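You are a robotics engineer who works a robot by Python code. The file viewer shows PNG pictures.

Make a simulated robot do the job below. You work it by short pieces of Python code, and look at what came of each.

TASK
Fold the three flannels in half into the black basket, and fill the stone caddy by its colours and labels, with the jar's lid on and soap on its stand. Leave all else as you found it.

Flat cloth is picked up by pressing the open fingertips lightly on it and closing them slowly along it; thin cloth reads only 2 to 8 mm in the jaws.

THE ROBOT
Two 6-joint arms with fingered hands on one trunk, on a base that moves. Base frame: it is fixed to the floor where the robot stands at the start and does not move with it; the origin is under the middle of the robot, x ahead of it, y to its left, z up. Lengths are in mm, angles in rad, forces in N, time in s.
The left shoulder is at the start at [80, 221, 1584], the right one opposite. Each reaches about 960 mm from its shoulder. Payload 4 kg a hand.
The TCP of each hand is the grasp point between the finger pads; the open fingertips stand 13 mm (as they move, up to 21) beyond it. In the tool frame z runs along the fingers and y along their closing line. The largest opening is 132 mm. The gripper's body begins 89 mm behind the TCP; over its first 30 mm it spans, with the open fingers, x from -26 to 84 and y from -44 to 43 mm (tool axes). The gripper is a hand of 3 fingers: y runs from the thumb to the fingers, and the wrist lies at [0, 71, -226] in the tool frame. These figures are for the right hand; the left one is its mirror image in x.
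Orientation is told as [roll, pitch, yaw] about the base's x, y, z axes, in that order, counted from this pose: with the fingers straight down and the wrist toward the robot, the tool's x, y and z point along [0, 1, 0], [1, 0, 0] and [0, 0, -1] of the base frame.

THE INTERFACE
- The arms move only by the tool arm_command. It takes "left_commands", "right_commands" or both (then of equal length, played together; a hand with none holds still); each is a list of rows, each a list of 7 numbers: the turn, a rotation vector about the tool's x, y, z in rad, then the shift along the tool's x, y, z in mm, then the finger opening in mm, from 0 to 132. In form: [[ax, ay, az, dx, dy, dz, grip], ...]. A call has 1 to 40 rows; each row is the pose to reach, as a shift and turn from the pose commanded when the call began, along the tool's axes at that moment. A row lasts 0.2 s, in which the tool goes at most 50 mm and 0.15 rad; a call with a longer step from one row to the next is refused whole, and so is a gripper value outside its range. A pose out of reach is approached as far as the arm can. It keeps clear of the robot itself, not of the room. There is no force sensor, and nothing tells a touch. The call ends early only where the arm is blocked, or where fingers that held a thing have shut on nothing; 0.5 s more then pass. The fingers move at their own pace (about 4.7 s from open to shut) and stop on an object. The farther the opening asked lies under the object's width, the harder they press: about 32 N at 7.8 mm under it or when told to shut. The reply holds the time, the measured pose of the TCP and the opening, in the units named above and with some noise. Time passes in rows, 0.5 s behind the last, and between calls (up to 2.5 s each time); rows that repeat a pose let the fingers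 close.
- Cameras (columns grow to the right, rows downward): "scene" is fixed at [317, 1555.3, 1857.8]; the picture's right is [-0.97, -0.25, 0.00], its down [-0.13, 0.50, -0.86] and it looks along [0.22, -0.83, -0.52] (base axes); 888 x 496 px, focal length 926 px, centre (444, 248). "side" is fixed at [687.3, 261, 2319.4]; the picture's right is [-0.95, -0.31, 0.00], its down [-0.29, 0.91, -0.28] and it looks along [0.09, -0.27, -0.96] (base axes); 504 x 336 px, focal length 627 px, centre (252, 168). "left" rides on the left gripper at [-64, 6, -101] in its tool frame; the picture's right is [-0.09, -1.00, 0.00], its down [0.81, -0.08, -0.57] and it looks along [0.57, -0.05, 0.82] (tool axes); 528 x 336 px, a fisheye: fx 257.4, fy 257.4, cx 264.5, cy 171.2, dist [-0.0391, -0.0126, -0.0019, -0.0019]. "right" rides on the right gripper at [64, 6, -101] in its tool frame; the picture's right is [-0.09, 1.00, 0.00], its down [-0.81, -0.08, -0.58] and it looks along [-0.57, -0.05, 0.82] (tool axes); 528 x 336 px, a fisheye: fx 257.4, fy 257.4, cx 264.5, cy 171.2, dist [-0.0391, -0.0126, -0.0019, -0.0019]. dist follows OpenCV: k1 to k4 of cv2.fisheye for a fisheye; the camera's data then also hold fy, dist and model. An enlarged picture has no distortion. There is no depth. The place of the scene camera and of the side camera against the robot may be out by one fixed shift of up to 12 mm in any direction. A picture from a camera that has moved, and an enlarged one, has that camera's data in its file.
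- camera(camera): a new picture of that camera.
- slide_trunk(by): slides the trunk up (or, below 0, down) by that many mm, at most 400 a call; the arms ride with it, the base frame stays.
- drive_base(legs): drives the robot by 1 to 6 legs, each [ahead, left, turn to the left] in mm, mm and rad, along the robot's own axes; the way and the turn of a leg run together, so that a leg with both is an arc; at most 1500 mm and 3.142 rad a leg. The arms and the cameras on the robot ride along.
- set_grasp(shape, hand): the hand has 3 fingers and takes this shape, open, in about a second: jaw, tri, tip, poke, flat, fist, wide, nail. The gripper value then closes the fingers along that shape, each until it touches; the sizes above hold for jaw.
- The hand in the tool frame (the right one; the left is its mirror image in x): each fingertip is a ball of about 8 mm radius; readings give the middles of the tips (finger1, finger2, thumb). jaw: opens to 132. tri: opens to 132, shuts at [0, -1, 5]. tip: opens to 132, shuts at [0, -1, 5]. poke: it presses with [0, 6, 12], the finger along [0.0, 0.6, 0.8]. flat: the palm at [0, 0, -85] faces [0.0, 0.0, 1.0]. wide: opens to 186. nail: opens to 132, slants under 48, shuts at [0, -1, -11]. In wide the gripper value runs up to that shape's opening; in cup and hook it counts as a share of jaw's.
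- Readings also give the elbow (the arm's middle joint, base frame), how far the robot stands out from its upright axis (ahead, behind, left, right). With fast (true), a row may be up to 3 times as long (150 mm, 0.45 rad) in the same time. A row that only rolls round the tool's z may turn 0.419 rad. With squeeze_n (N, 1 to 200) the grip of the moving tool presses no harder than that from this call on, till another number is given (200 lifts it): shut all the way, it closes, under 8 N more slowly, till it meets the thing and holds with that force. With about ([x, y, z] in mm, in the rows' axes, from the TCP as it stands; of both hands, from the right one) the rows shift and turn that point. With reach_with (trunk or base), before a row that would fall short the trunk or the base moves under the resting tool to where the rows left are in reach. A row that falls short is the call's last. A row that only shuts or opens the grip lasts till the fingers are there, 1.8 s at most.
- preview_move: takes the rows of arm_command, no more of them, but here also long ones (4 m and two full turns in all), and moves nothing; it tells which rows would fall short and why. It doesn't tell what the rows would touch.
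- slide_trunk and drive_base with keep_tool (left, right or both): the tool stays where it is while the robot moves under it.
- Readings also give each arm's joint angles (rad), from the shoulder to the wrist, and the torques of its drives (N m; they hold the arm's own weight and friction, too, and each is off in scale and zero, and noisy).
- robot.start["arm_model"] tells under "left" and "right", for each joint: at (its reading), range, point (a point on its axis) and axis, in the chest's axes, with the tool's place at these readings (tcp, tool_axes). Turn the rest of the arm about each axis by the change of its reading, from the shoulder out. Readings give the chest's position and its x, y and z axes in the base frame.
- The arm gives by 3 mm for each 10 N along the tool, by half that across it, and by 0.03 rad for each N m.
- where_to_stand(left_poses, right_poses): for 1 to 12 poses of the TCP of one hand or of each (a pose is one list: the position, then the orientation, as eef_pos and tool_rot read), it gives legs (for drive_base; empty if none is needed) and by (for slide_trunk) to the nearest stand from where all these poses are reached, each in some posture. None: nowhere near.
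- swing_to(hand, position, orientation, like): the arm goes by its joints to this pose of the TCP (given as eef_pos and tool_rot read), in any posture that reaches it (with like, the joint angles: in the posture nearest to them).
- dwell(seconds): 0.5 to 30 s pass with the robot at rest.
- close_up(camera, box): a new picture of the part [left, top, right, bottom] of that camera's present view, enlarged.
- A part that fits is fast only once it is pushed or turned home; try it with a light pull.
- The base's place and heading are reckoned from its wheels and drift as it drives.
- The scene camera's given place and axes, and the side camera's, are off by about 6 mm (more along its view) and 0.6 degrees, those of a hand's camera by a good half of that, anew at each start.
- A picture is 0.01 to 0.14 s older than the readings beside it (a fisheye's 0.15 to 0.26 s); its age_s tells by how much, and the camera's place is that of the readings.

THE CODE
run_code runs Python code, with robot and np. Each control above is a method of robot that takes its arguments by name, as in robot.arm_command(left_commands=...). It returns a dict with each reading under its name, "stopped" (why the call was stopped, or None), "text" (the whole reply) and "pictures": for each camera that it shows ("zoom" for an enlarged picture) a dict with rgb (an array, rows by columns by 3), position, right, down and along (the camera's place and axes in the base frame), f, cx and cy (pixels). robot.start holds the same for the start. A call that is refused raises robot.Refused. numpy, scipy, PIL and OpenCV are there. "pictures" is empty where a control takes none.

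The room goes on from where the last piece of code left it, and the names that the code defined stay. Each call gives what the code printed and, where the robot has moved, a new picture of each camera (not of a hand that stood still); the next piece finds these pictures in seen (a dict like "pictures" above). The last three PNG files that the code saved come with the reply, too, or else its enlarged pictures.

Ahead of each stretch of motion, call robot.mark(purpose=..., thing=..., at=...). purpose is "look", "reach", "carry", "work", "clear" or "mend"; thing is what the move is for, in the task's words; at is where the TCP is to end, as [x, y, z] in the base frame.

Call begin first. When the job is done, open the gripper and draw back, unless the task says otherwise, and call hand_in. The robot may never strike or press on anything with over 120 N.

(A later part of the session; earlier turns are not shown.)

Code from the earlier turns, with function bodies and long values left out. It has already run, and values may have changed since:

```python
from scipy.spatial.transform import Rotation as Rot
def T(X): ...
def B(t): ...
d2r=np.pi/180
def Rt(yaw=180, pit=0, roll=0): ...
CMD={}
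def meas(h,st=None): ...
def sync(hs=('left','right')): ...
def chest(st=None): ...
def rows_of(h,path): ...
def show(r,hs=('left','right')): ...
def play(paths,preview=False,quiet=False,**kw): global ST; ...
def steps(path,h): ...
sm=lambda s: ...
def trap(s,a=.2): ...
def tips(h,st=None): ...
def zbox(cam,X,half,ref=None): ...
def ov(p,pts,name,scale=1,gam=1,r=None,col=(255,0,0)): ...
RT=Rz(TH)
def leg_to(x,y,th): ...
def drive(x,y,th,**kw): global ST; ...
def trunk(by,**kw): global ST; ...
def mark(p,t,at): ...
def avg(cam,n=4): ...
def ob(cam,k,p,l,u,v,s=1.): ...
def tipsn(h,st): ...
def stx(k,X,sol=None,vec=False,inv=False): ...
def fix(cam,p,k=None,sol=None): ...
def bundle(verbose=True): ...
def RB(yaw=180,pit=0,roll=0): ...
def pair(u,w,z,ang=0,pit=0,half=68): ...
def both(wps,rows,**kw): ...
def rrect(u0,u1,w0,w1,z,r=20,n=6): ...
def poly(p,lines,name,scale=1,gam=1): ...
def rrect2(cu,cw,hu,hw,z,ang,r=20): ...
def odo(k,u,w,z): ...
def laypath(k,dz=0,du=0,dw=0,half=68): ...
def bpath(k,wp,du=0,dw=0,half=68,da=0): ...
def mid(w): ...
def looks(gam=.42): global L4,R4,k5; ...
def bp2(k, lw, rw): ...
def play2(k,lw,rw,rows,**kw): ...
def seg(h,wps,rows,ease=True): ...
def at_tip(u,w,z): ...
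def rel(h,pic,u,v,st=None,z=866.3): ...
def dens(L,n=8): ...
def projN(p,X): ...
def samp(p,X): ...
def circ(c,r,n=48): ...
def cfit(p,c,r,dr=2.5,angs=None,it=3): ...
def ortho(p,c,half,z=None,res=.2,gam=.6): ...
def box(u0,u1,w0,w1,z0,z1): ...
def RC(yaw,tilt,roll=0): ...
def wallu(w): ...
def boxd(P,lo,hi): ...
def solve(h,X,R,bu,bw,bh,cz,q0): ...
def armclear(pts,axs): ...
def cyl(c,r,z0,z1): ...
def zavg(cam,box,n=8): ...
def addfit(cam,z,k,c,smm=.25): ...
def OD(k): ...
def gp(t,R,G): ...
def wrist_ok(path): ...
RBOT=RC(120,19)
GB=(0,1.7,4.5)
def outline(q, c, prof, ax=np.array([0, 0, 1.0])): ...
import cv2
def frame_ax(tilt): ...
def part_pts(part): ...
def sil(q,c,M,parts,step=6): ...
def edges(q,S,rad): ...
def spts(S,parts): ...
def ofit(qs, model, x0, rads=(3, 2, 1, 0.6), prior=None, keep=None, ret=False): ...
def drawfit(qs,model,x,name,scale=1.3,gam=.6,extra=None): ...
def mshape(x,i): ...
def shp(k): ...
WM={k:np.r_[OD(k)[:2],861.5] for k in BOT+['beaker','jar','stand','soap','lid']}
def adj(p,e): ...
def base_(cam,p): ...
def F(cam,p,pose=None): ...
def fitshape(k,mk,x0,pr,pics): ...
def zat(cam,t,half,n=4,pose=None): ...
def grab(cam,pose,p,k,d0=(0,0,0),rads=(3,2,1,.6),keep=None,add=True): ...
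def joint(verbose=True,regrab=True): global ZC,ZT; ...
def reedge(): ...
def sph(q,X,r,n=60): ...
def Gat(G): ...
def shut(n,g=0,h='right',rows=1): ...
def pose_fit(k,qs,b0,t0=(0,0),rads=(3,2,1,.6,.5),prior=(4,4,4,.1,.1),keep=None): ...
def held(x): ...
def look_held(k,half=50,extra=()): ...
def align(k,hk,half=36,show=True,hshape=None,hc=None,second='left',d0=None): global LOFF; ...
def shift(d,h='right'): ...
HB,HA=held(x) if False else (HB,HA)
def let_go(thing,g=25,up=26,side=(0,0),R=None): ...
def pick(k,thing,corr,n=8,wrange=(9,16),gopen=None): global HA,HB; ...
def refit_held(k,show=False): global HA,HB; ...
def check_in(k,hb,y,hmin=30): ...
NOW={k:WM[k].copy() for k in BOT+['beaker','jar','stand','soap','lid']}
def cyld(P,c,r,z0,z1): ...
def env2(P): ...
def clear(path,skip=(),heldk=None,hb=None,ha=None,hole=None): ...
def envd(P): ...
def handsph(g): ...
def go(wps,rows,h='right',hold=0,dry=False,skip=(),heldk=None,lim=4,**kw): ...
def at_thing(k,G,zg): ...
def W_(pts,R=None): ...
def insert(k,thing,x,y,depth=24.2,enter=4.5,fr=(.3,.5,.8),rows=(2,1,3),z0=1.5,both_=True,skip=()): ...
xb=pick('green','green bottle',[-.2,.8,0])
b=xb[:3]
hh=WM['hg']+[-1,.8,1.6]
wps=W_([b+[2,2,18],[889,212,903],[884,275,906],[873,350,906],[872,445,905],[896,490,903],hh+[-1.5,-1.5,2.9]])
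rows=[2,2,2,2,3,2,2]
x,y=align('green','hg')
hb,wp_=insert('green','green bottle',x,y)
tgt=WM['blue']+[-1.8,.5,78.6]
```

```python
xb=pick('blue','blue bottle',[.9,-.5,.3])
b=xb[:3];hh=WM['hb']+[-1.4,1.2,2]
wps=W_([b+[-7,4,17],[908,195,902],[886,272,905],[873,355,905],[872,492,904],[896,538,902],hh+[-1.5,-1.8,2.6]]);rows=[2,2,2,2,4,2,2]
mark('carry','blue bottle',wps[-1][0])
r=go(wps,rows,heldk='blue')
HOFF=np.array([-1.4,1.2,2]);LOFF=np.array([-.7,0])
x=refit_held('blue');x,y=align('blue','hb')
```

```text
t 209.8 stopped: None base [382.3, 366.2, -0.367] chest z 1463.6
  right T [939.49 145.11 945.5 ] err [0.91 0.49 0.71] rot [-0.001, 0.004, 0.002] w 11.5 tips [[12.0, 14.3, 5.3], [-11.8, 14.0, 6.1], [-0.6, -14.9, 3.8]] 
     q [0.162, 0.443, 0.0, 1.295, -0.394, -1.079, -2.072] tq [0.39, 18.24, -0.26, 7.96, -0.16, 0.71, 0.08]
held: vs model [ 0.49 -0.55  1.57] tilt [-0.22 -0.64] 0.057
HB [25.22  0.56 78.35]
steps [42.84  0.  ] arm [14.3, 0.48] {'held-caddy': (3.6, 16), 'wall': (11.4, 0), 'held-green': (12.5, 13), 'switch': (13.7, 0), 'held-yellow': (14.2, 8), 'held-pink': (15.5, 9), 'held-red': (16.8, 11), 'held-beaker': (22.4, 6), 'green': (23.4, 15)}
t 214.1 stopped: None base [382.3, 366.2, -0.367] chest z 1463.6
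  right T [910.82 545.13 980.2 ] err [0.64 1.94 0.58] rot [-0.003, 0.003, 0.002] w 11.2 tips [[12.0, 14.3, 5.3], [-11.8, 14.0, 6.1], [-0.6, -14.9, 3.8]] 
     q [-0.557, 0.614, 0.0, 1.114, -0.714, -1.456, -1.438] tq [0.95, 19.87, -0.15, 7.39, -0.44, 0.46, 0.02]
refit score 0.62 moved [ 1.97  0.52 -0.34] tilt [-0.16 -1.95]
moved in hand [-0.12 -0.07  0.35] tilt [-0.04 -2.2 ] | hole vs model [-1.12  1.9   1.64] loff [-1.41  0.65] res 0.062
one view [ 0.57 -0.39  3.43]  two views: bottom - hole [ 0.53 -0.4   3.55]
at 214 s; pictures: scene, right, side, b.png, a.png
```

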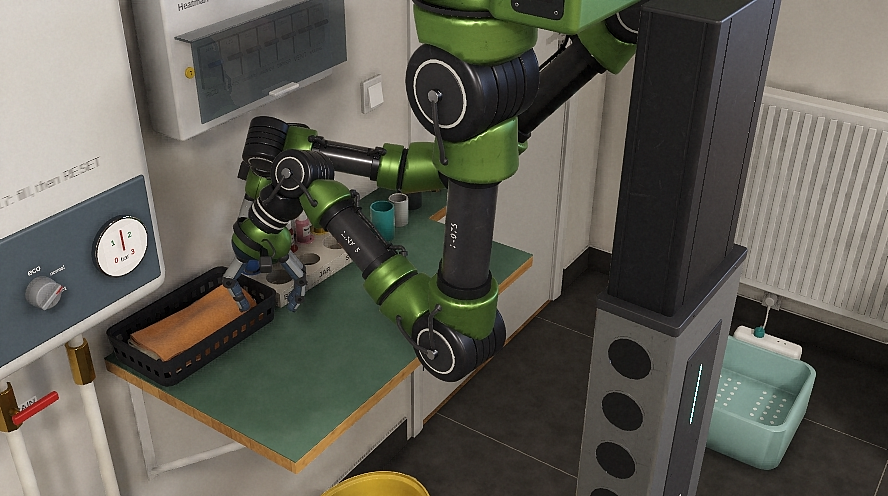

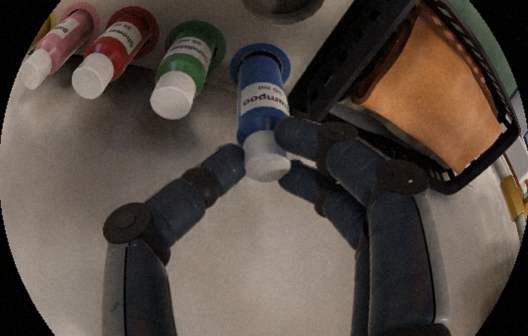

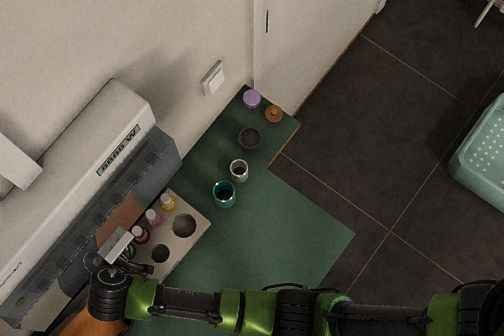

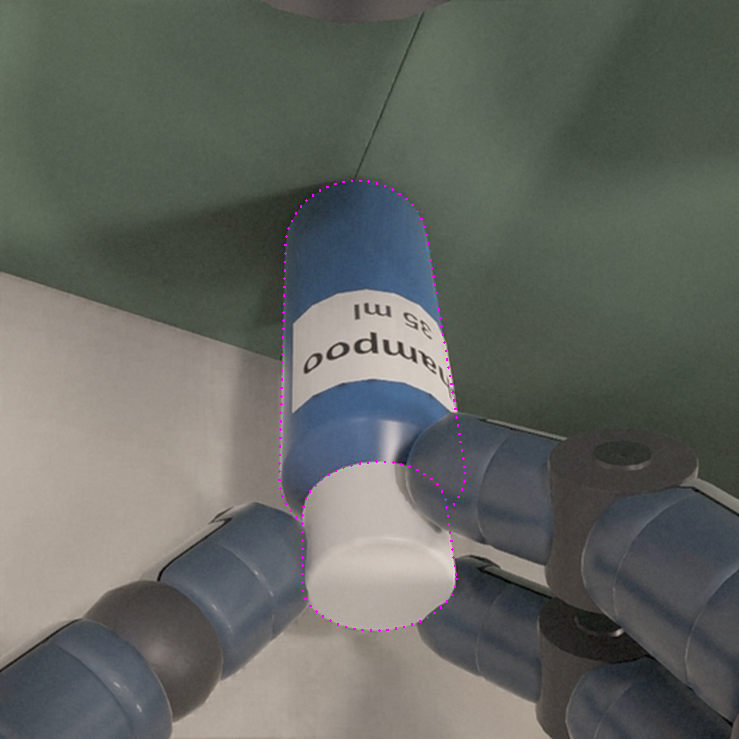

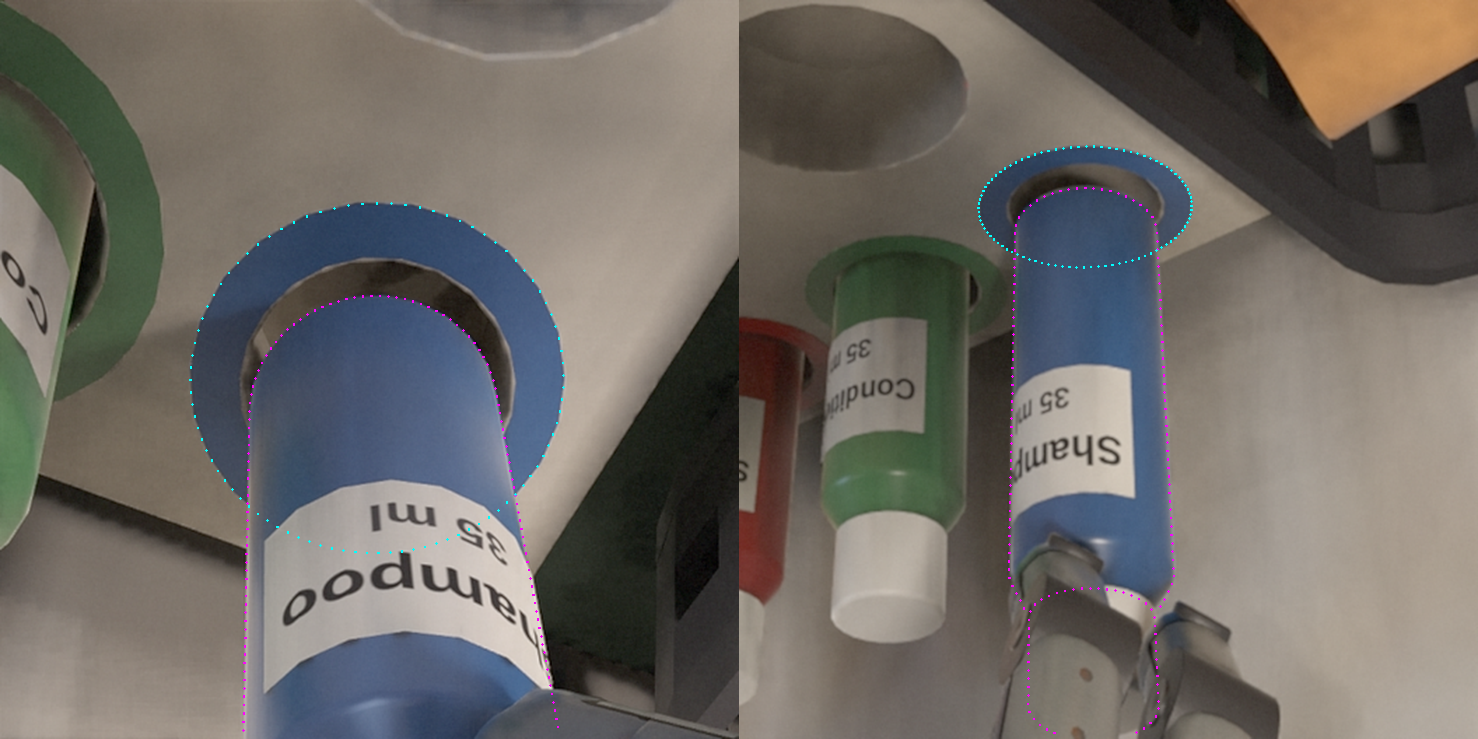

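```python
hb,wp_=insert('blue','blue bottle',x,y+[0,.4,0],fr=(0,.1,.7),rows=(1,1,3));check_in('blue',hb,y)
```

```text
steps [6. 0.] arm [19.9, 0.57] {'green': (19.3, 2)}
t 215.0 stopped: None base [382.3, 366.2, -0.367] chest z 1463.6
  right T [910.54 545.02 972.2 ] err [0.57 1.04 0.62] rot [-0.004, -0.0, 0.004] w 11.2 tips [[12.0, 14.3, 5.3], [-11.8, 14.0, 6.1], [-0.6, -14.9, 3.8]] 
     q [-0.557, 0.613, 0.0, 1.093, -0.716, -1.438, -1.424] tq [0.94, 20.09, -0.37, 7.12, -0.47, 0.53, 0.11]
entered: bottom - hole [ 0.24 -0.9  -4.45] lag [-0.07 -0.9   0.04]
slip in hand [-0.7 -0.6 -0.4]
steps [9.51 0.01] arm [22.4, 0.59] {'green': (5.5, 3), 'wall': (23.4, 3)}
t 216.1 stopped: None base [382.3, 366.2, -0.367] chest z 1463.6
  right T [912.71 544.67 953.2 ] err [0.84 0.72 1.28] rot [-0.001, -0.003, 0.004] w 11.2 tips [[12.0, 14.3, 5.3], [-11.8, 14.0, 6.1], [-0.6, -14.9, 3.8]] 
     q [-0.548, 0.634, 0.0, 1.007, -0.705, -1.4, -1.398] tq [0.25, 19.29, -0.17, 7.2, -0.34, 0.24, -0.01]
down: bottom - hole [  0.62  -0.96 -23.49] lag [ 0.2  -1.22  0.7 ]
seated fit vs hole [  0.6  -0.9 -24.2] [-0.4 -0.3] 0.068
at 216 s; pictures: scene, right, side, b.png, a.png
```

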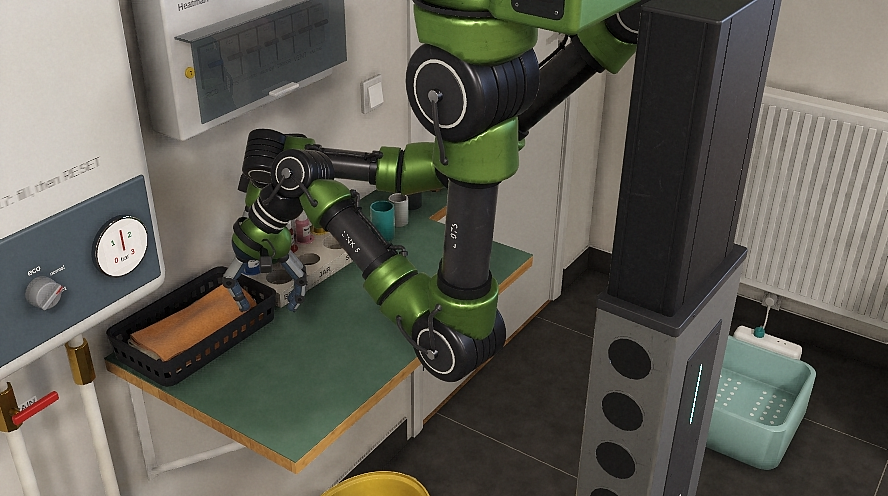

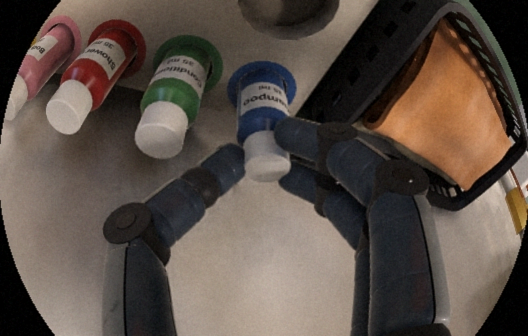

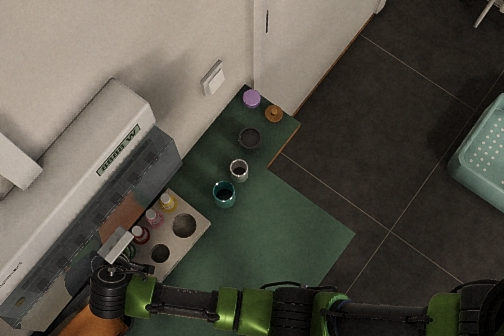

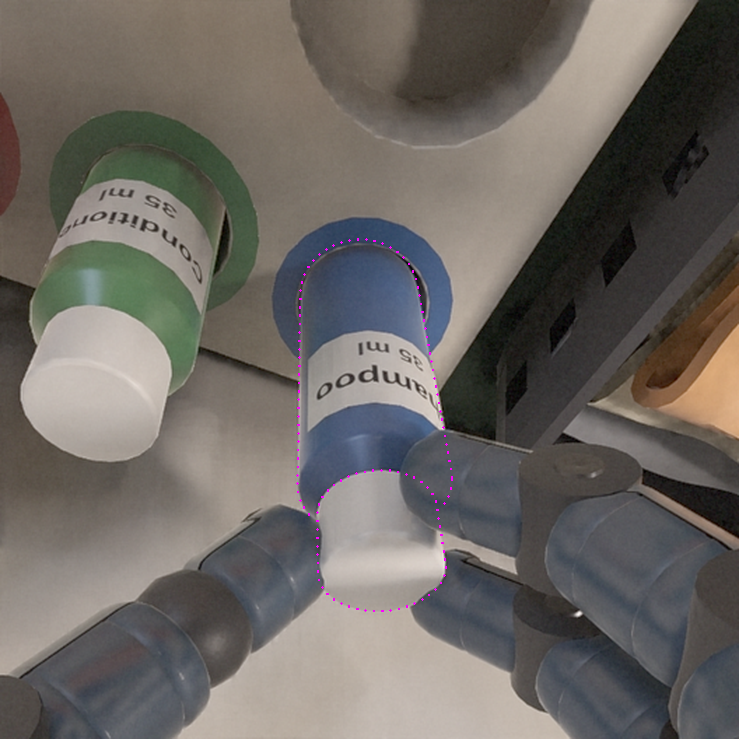

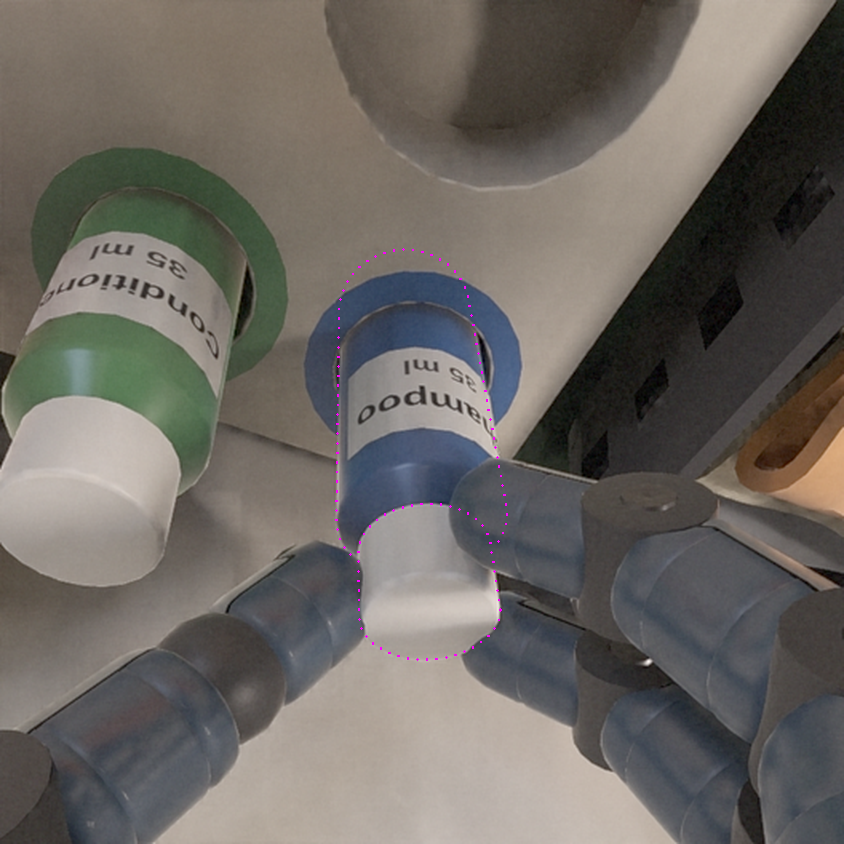

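```python
NOW['blue']=WM['hb']-[0,0,23.6]
def Gc(r): return (0,-.5+((r+8.5)-np.sqrt((r+8)**2-144))/2,4.5)
let_go('blue bottle',g=23,side=(-3,0),up=27)
RBK=RC(128,3);GK=Gc(25);tgt=WM['beaker']+[-1,.3,64.5]
mark('reach','beaker',gp(tgt,RBK,GK))
wps=[(gp([868,500,985],RC(121,16),GK),RC(121,16),36),(gp([832,320,975],RC(127,6),GK),RC(127,6),60),(gp(tgt+[0,3,27],RBK,GK),RBK,61),(gp(tgt,RBK,GK),RBK,61)]
r=go(wps,[3,5,3,3],skip=('beaker',))
d=at_thing('beaker',GK,64)
```

```text
steps [42.81  0.05] arm [10.4, 0.44] {'jar': (9.0, 14), 'blue': (13.9, 0), 'green': (17.0, 1), 'wall': (24.3, 0)}
t 221.8 stopped: None base [382.3, 366.2, -0.367] chest z 1463.6
  right T [827.31 254.9  931.5 ] err [0.94 0.24 0.87] rot [-0.0, 0.001, -0.002] w 59.2 tips [[12.2, 37.7, 6.2], [-11.6, 38.0, 5.3], [-0.5, -39.0, 4.0]] 
     q [-0.099, 0.244, 0.0, 1.581, -0.559, -1.396, -2.14] tq [0.04, 13.93, -0.32, 7.63, -0.3, 0.35, 0.01]
thing vs model [-0.34  1.57  0.92] tilt [0.15 0.33] res 0.072 | grasp point - target [-0.09 -0.86  0.45] HB [ 2.87  1.87 68.89]
at 222 s; pictures: scene, right, side, a.png
```

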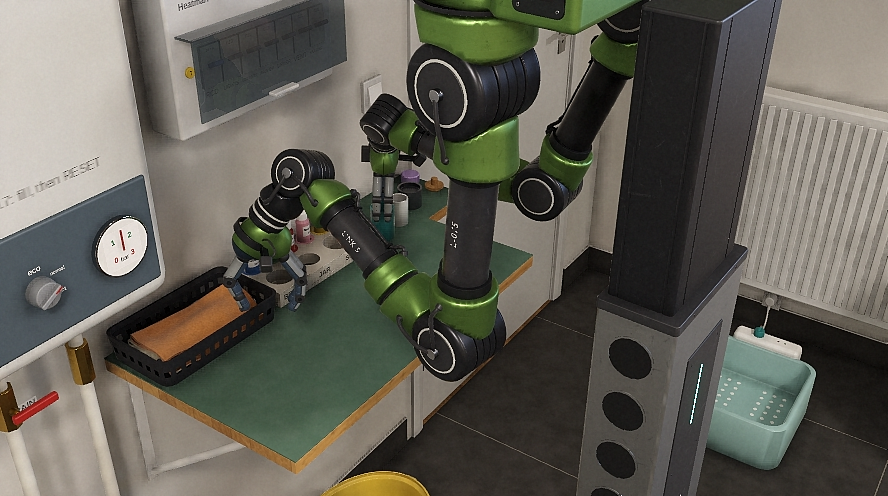

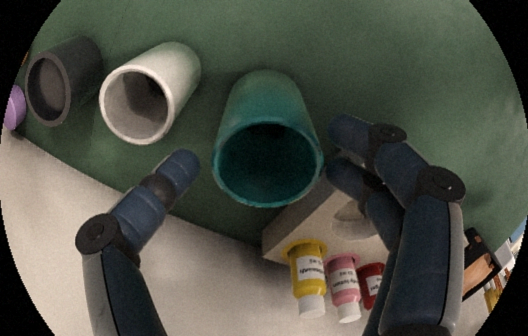

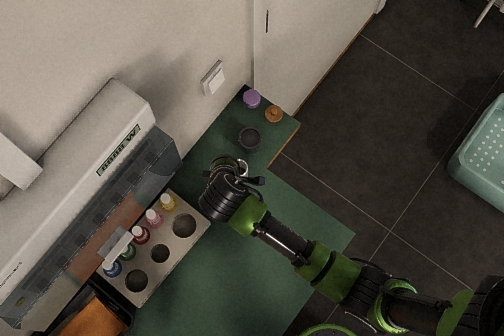

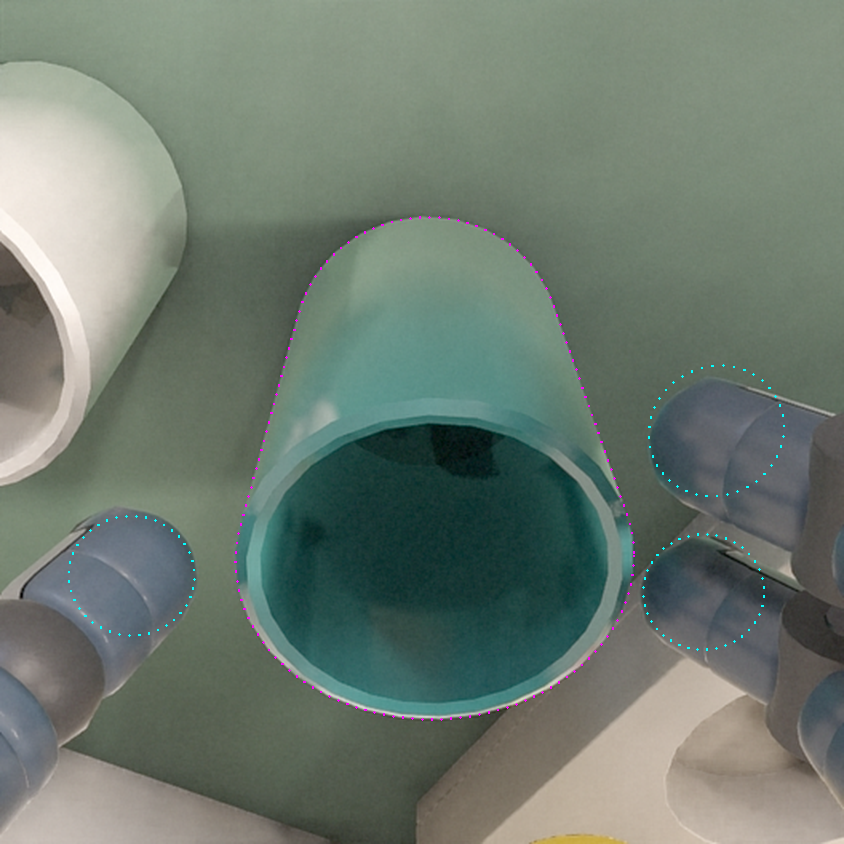

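```python
xb=pick('beaker','beaker',[0,.6,0],n=10,wrange=(43,52))
b=xb[:3];hh=WM['hbeaker']+[-.8,1.5,1.2]
wps=W_([b+[0,2,20],[826,288,903],[829,400,905],[843,505,903],hh+[-1,-1.8,2.8]],RBK);rows=[2,2,3,3,3]
mark('carry','beaker',wps[-1][0])
r=go(wps,rows,heldk='beaker')
HOFF=np.array([-.8,1.5,1.2]);LOFF=np.array([-1,.3])
x=refit_held('beaker');x,y=align('beaker','hbeaker',half=42)
```

```text
t 223.2 stopped: None base [382.3, 366.2, -0.367] chest z 1463.6
  right T [826.7  255.95 930.8 ] err [0.32 0.69 0.17] rot [0.002, 0.002, -0.002] w 42.3 tips [[12.0, 28.2, 4.3], [-12.0, 29.1, 4.9], [0.0, -30.7, 4.6]] 
     q [-0.101, 0.243, 0.0, 1.581, -0.559, -1.396, -2.136] tq [0.25, 14.87, -0.52, 7.94, -0.45, 0.46, -0.01]
held: vs model [-0.66  1.23  1.02] tilt [0.2  0.18] 0.048
HB [ 3.45  0.44 68.06]
Traceback (most recent call last):
  File "code125", line 1, in <module>
    xb=pick('beaker','beaker',[0,.6,0],n=10,wrange=(43,52))
  File "code107", line 9, in pick
    assert wrange[0]<r['right_gripper_width']<wrange[1] and np.abs(x[3:]).max()<3*d2r
           ^^^^^^^^^^^^^^^^^^^^^^^^^^^^^^^^^^^^^^^^^^^^^^^^^^^^^^^^^^^^^^^^^^^^^^^^^^
AssertionError
at 223 s; pictures: scene, right, side, b.png
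```

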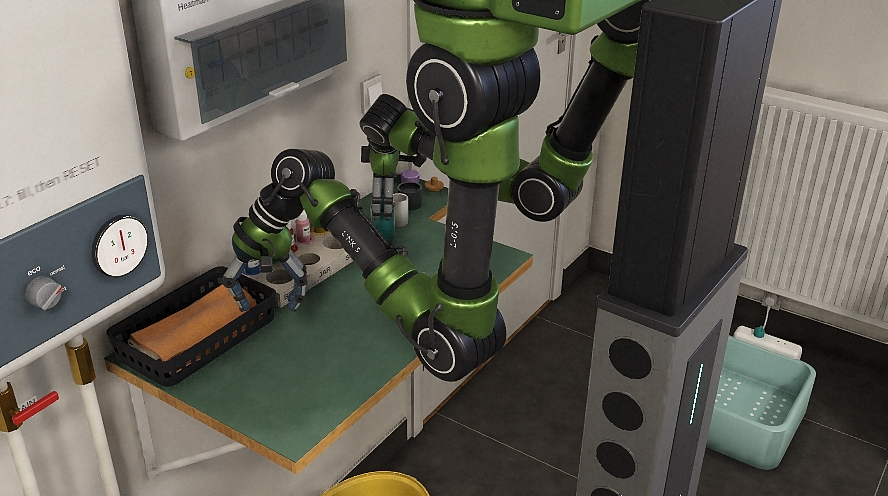

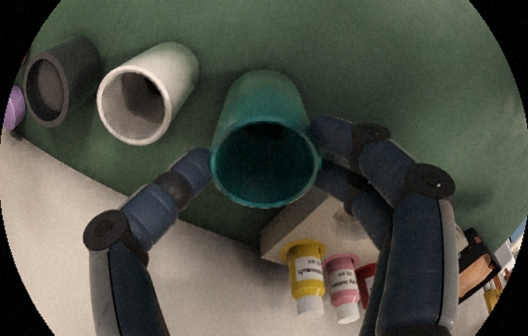

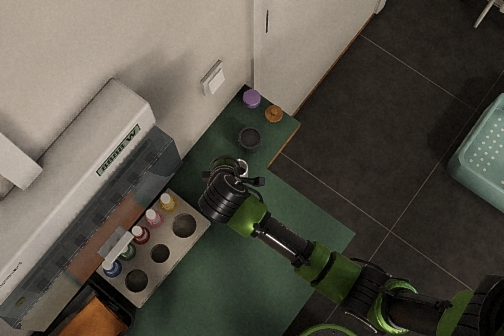

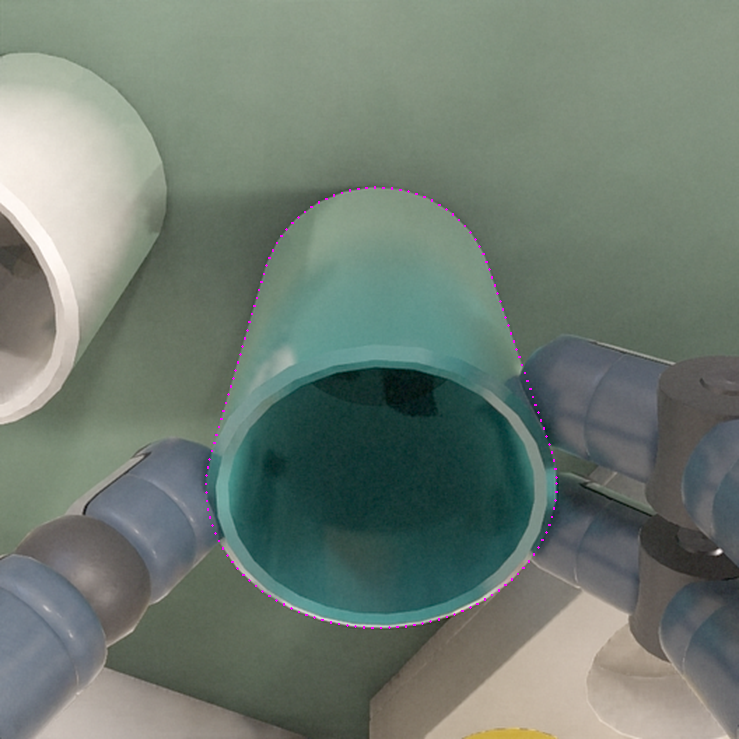

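```python
p,R=meas('right');b=T(p+R@HB);hh=WM['hbeaker']+[-.8,1.5,1.2]
wps=W_([b+[0,2,20],[826,288,903],[829,400,905],[843,505,903],hh+[-1,-1.8,2.8]],RBK);rows=[2,2,3,3,3]
mark('carry','beaker',wps[-1][0])
r=go(wps,rows,heldk='beaker')
HOFF=np.array([-.8,1.5,1.2]);LOFF=np.array([-1,.3])
x=refit_held('beaker');x,y=align('beaker','hbeaker',half=42)
```

```text
steps [41.34  0.  ] arm [16.7, 0.38] {'held-caddy': (3.2, 13), 'held-jar': (23.0, 0), 'jar': (23.1, 0)}
t 226.4 stopped: None base [382.3, 366.2, -0.367] chest z 1463.6
  right T [851.68 532.91 965.2 ] err [0.18 1.68 0.32] rot [-0.0, 0.001, -0.002] w 42.3 tips [[12.0, 28.2, 4.3], [-12.0, 29.1, 4.9], [0.0, -30.7, 4.6]] 
     q [-0.585, 0.599, 0.0, 1.133, -0.693, -1.602, -1.7] tq [0.15, 21.08, -0.21, 6.33, -0.45, 0.3, -0.01]
refit score 0.8 moved [ 0.19 -0.15  0.24] tilt [-0.18 -0.11]
Traceback (most recent call last):
  File "code126", line 6, in <module>
    x=refit_held('beaker');x,y=align('beaker','hbeaker',half=42)
                               ~~~~~^^^^^^^^^^^^^^^^^^^^^^^^^^^^
  File "code103", line 13, in align
    y,eh=ofit([qn],lambda y,i:(B(y),RT,hs),hc+(HOFF if d0 is None else d0),rads=(2.2,1,.6,.5),prior=[4,4,.6],keep=lambda i,s,P:kn(s))
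         ~~~~^^^^^^^^^^^^^^^^^^^^^^^^^^^^^^^^^^^^^^^^^^^^^^^^^^^^^^^^^^^^^^^^^^^^^^^^^^^^^^^^^^^^^^^^^^^^^^^^^^^^^^^^^^^^^^^^^^^^^^^^
  File "code93", line 40, in ofit
    e,n,w=edges(q,S,max(2,rad*sc));D.append((S,e,n,w,sc))
          ~~~~~^^^^^^^^^^^^^^^^^^^
  File "code93", line 20, in edges
    x=np.array([s[5] for s in S]);n=np.array([s[4] for s in S]);tt=np.arange(-rad-2,rad+2.01,.25);tg=np.stack([-n[:,1],n[:,0]],1)
                                                                                                                ~^^^^^
IndexError: too many indices for array: array is 1-dimensional, but 2 were indexed
at 226 s; pictures: scene, right, side, 1290_zoom.png, 1291_zoom.png, 1292_zoom.png
```

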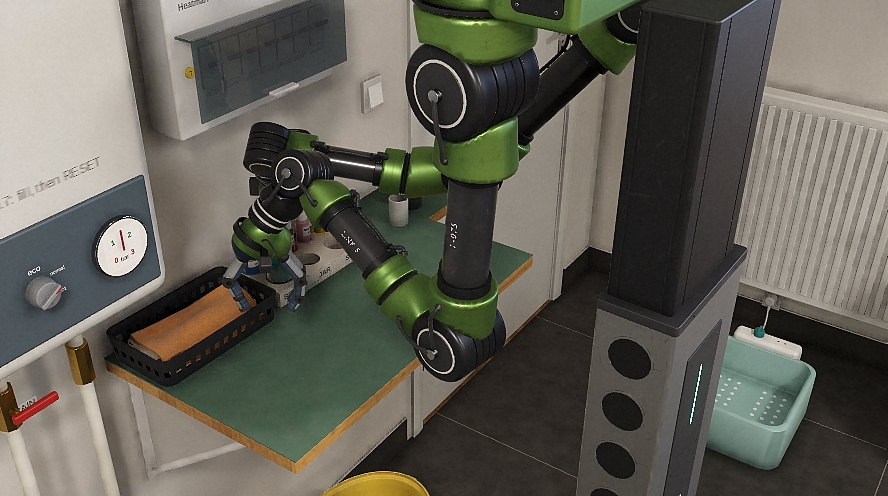

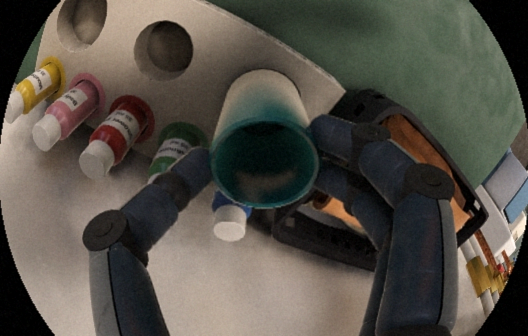

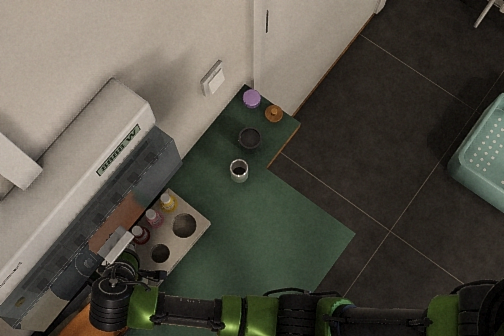

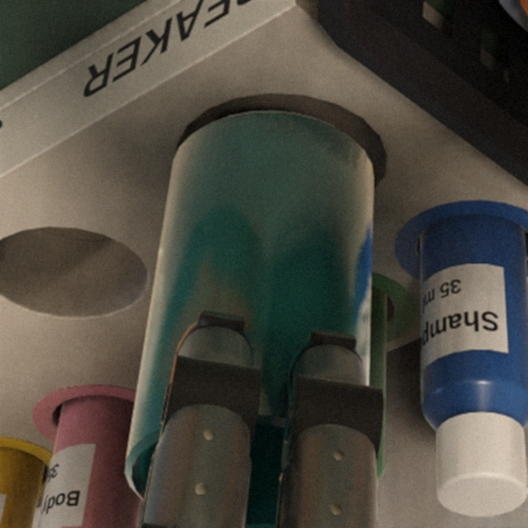

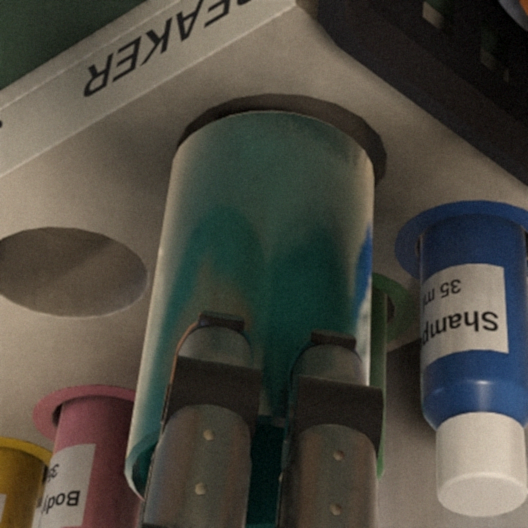

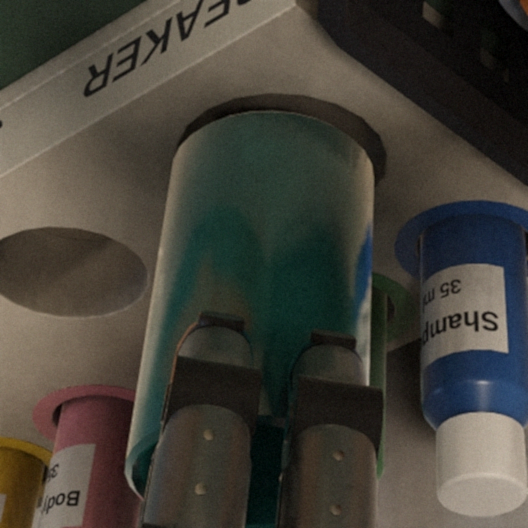

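```python
def align2(k,hc,hs,refs=(),half=40,show=True,d0=None,hmax=.6,mrg=3):
    global LOFF
    p,R=meas('right');b=T(p+R@HB);a=RT.T@R@HA;t0=np.array([-a[1],a[0]]);H=shp(k)[0][0][1];hc=np.array(hc,float)
    zf=zat('right',b+a*H*.55,max(50,H*.5+15),5);zn=zat('right',b,half,6);zl=zat('left',b+[0,0,H*.15],half+4,8,pose=1)
    qf,qn,ql=F('right',zf),F('right',zn),F('left',zl,1)
    m,x,e=pose_fit(k,[qf,qn],b,t0,rads=(1.5,1,.6,.5))
    def keeper(q,c,M):
        hull=[cv2.convexHull(projN(q,c+part_pts(pp)@M.T).astype(np.float32)) for pp in shp(k)]
        return lambda s: all(cv2.pointPolygonTest(h,(float(s[5][0]),float(s[5][1])),True)<-mrg for h in hull)
    qr=[F('right',zat('right',c,s_[0][0][0]+12,5)) for c,s_ in refs];dl=np.array(HOFF if d0 is None else d0,float)
    kr=[keeper(q,B(x[:3]),frame_ax(x[3:5])) for q in qr]
    if refs:
        dl,er=ofit(qr,lambda d,i:(B(refs[i][0]+d),RT,refs[i][1]),dl,rads=(2.2,1,.6,.5),prior=[4,4,.6],keep=lambda i,s,P:kr[i](s));print('by neighbours: bottom - hole',(x[:3]-hc-dl).round(2),'offset',dl.round(2),round(er,3))
    off=lambda o:ql['right']*o[0]+ql['down']*o[1]
    o,eo=ofit([ql],lambda o,i:(B(x[:3])+off(o),frame_ax(x[3:5]),shp(k)),LOFF,rads=(2.5,1.5,1),prior=[3,3],keep=lambda i,s,P:P[2]<H*hmax)
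    kn=keeper(qn,B(x[:3]),frame_ax(x[3:5]));kl=keeper(ql,B(x[:3])+off(o),frame_ax(x[3:5]))
    qs=[qf,qn,ql,ql];kinds=['t','t','tl','hl']
    if sum(kn(s) for s in sil(qn,B(hc+dl),RT,hs))>5: qs.append(qn);kinds.append('h')
    qs+=qr;kinds+=list(range(len(qr)))
    def mj(v,i):
        kd=kinds[i];d=off(v[8:10]) if kd in('tl','hl') else 0
        if kd in('t','tl'): return B(v[:3])+d,frame_ax(v[3:5]),shp(k)
        if kd in('h','hl'): return B(hc+v[5:8])+d,RT,hs
        return B(refs[kd][0]+v[5:8]),RT,refs[kd][1]
    def kp(i,s,P):
        kd=kinds[i];return True if kd=='t' else P[2]<H*hmax if kd=='tl' else kl(s) if kd=='hl' else kn(s) if kd=='h' else kr[kd](s)
    v,ej=ofit(qs,mj,np.r_[x,dl,o],rads=(1.2,.8,.5,.4),prior=[2,2,2,.05,.05,2,2,2,3,3],keep=kp)
    print(kinds,'tilt',(v[3:5]/d2r).round(2),'caddy offset',v[5:8].round(2),'loff',v[8:].round(2),'res',round(ej,3),' ALL: bottom - hole',(v[:3]-hc-v[5:8]).round(2))
    LOFF=v[8:].copy();hr_=hs[0][0][0];yy=hc+v[5:8]
    if show: drawfit([qn,ql],lambda v,i:mj(v,i+1),v,'a.png',1.5,.6,extra=[[circ(B(yy),hr_,60)],[circ(B(yy)+off(v[8:]),hr_,60)]])
    return v[:5],yy
x,y=align2('beaker',WM['hbeaker'],shp('hbeaker'),refs=[(WM['hjar'],shp('hjar'))],half=38)
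```

```text
by neighbours: bottom - hole [-0.98 -1.29  4.25] offset [-0.52  2.47  0.3 ] 0.076
['t', 't', 'tl', 'hl', 'h', 0] tilt [-0.14 -0.1 ] caddy offset [-0.59  2.6   0.75] loff [-2.17  0.99] res 0.067  ALL: bottom - hole [-0.91 -1.44  3.81]
at 226 s; pictures: a.png
```

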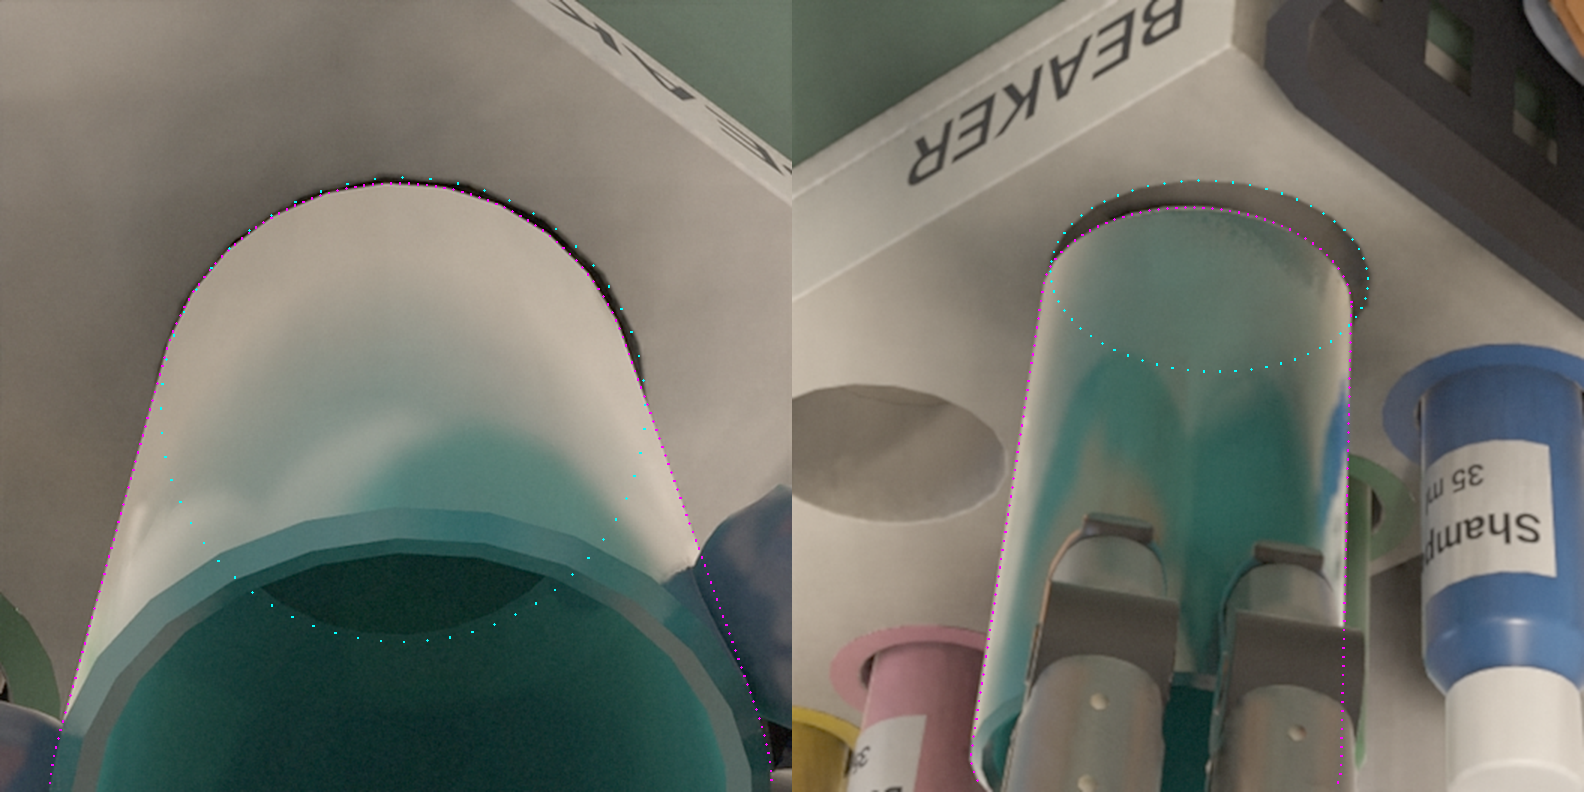

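```python
def nudge(thing,x,y,z0=1.3,comp=(0,0,0),fr=0):
    p,R=meas('right');hb=R.T@(B(x[:3])-p);pc,Rc=CMD['right'];b=T(pc+Rc@hb)+(y-x[:3])+[0,0,z0]+np.array(comp)
    Rn=Rot.from_rotvec(-fr*(RT@np.r_[x[3:5],0])).as_matrix()@Rc
    mark('carry',thing,gp(b-[0,0,z0+24],Rn,hb));return play({'right':seg('right',[(gp(b,Rn,hb),Rn,0)],[1])})
nudge('beaker',x,y,comp=(0,.6,0));HOFF=y-WM['hbeaker']
x,y=align2('beaker',WM['hbeaker'],shp('hbeaker'),refs=[(WM['hjar'],shp('hjar'))],half=38)
```

```text
t 227.5 stopped: None base [382.3, 366.2, -0.367] chest z 1463.6
  right T [852.77 534.83 962.7 ] err [0.36 1.56 0.33] rot [-0.0, 0.0, -0.002] w 42.3 tips [[12.0, 28.2, 4.3], [-12.0, 29.1, 4.9], [0.0, -30.7, 4.6]] 
     q [-0.586, 0.604, 0.0, 1.115, -0.691, -1.593, -1.691] tq [1.49, 19.74, -0.43, 7.16, -0.51, 0.31, 0.03]
by neighbours: bottom - hole [0.13 0.95 1.62] offset [-0.48  1.95  0.5 ] 0.069
['t', 't', 'tl', 'hl', 'h', 0] tilt [-0.17 -0.11] caddy offset [-0.48  1.98  0.6 ] loff [-1.57 -0.98] res 0.067  ALL: bottom - hole [0.14 0.92 1.53]
at 228 s; pictures: scene, side, a.png
```

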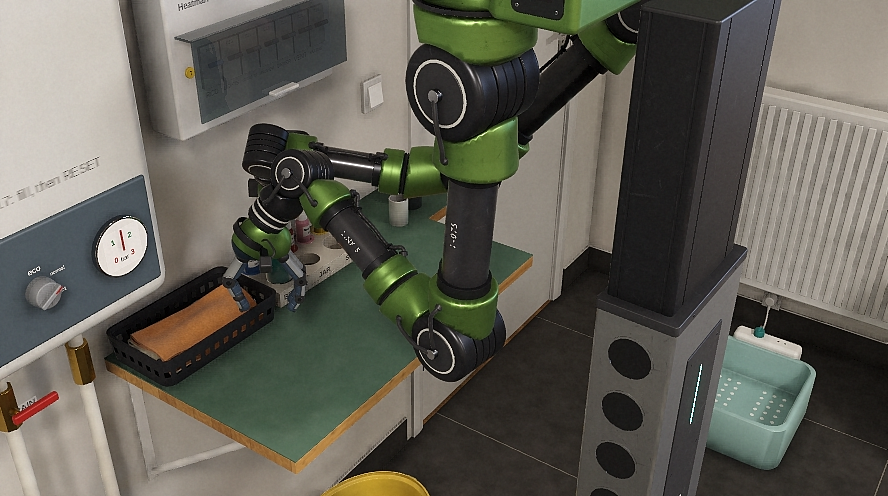

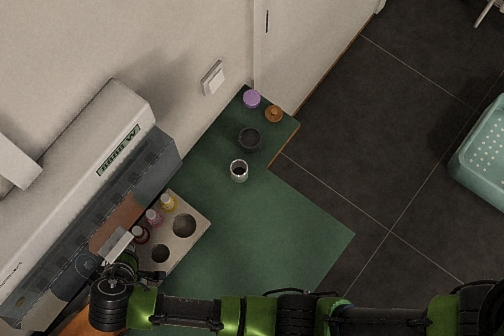

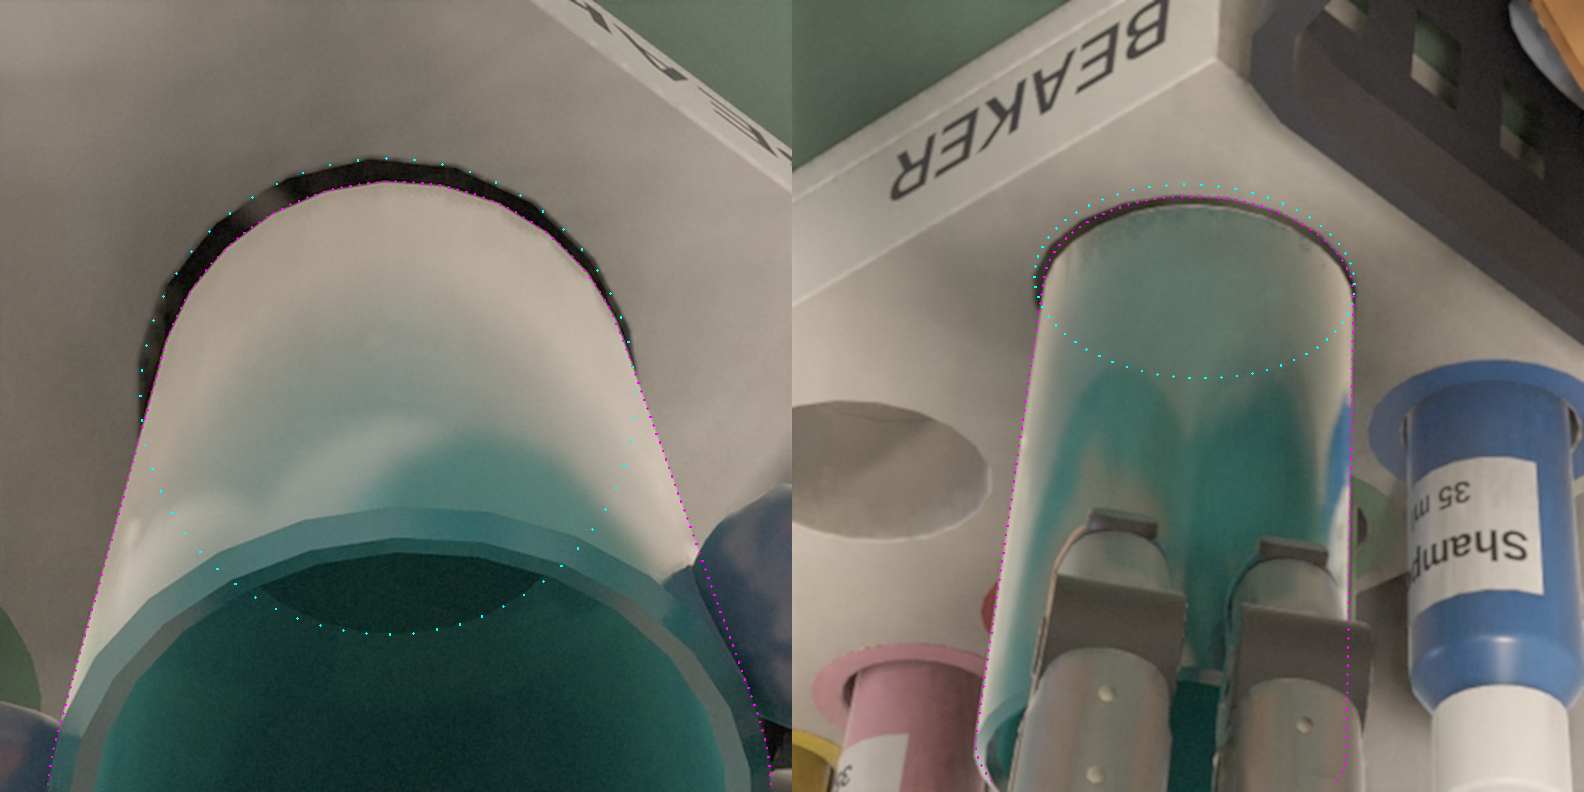

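```python
hb,wp_=insert('beaker','beaker',x,y+[0,.45,0],fr=(0,0,0),rows=(1,1,3),z0=.8,enter=4,depth=23.9);check_in('beaker',hb,y)
```

```text
steps [4.8 0. ] arm [26.8, 0.43] {}
t 228.3 stopped: None base [382.3, 366.2, -0.367] chest z 1463.6
  right T [852.36 533.39 957.3 ] err [0.08 0.59 0.46] rot [-0.0, 0.001, -0.002] w 42.3 tips [[12.0, 28.2, 4.3], [-12.0, 29.1, 4.9], [0.0, -30.7, 4.6]] 
     q [-0.585, 0.6, 0.0, 1.105, -0.691, -1.583, -1.684] tq [0.0, 20.29, -0.64, 6.67, -0.43, 0.33, 0.09]
entered: bottom - hole [-0.33 -1.01 -3.87] lag [-0.28 -0.97  0.13]
slip in hand [-2.9 -0.4 -0.3]
steps [9.58 0.  ] arm [36.0, 0.45] {'green': (20.9, 3)}
t 229.4 stopped: None base [382.3, 366.2, -0.367] chest z 1463.6
  right T [852.51 533.55 938.2 ] err [0.23 0.75 1.26] rot [-0.0, 0.001, -0.002] w 42.3 tips [[12.0, 28.2, 4.3], [-12.0, 29.1, 4.9], [0.0, -30.7, 4.6]] 
     q [-0.585, 0.602, 0.0, 1.047, -0.691, -1.539, -1.648] tq [0.53, 19.57, 0.18, 6.64, -0.17, 0.28, 0.03]
down: bottom - hole [ -0.18  -0.85 -22.97] lag [-0.13 -0.81  0.93]
seated fit vs hole [ -0.7  -0.4 -23. ] [-0.4  0.4] 0.081
at 229 s; pictures: scene, right, side, b.png, a.png
```

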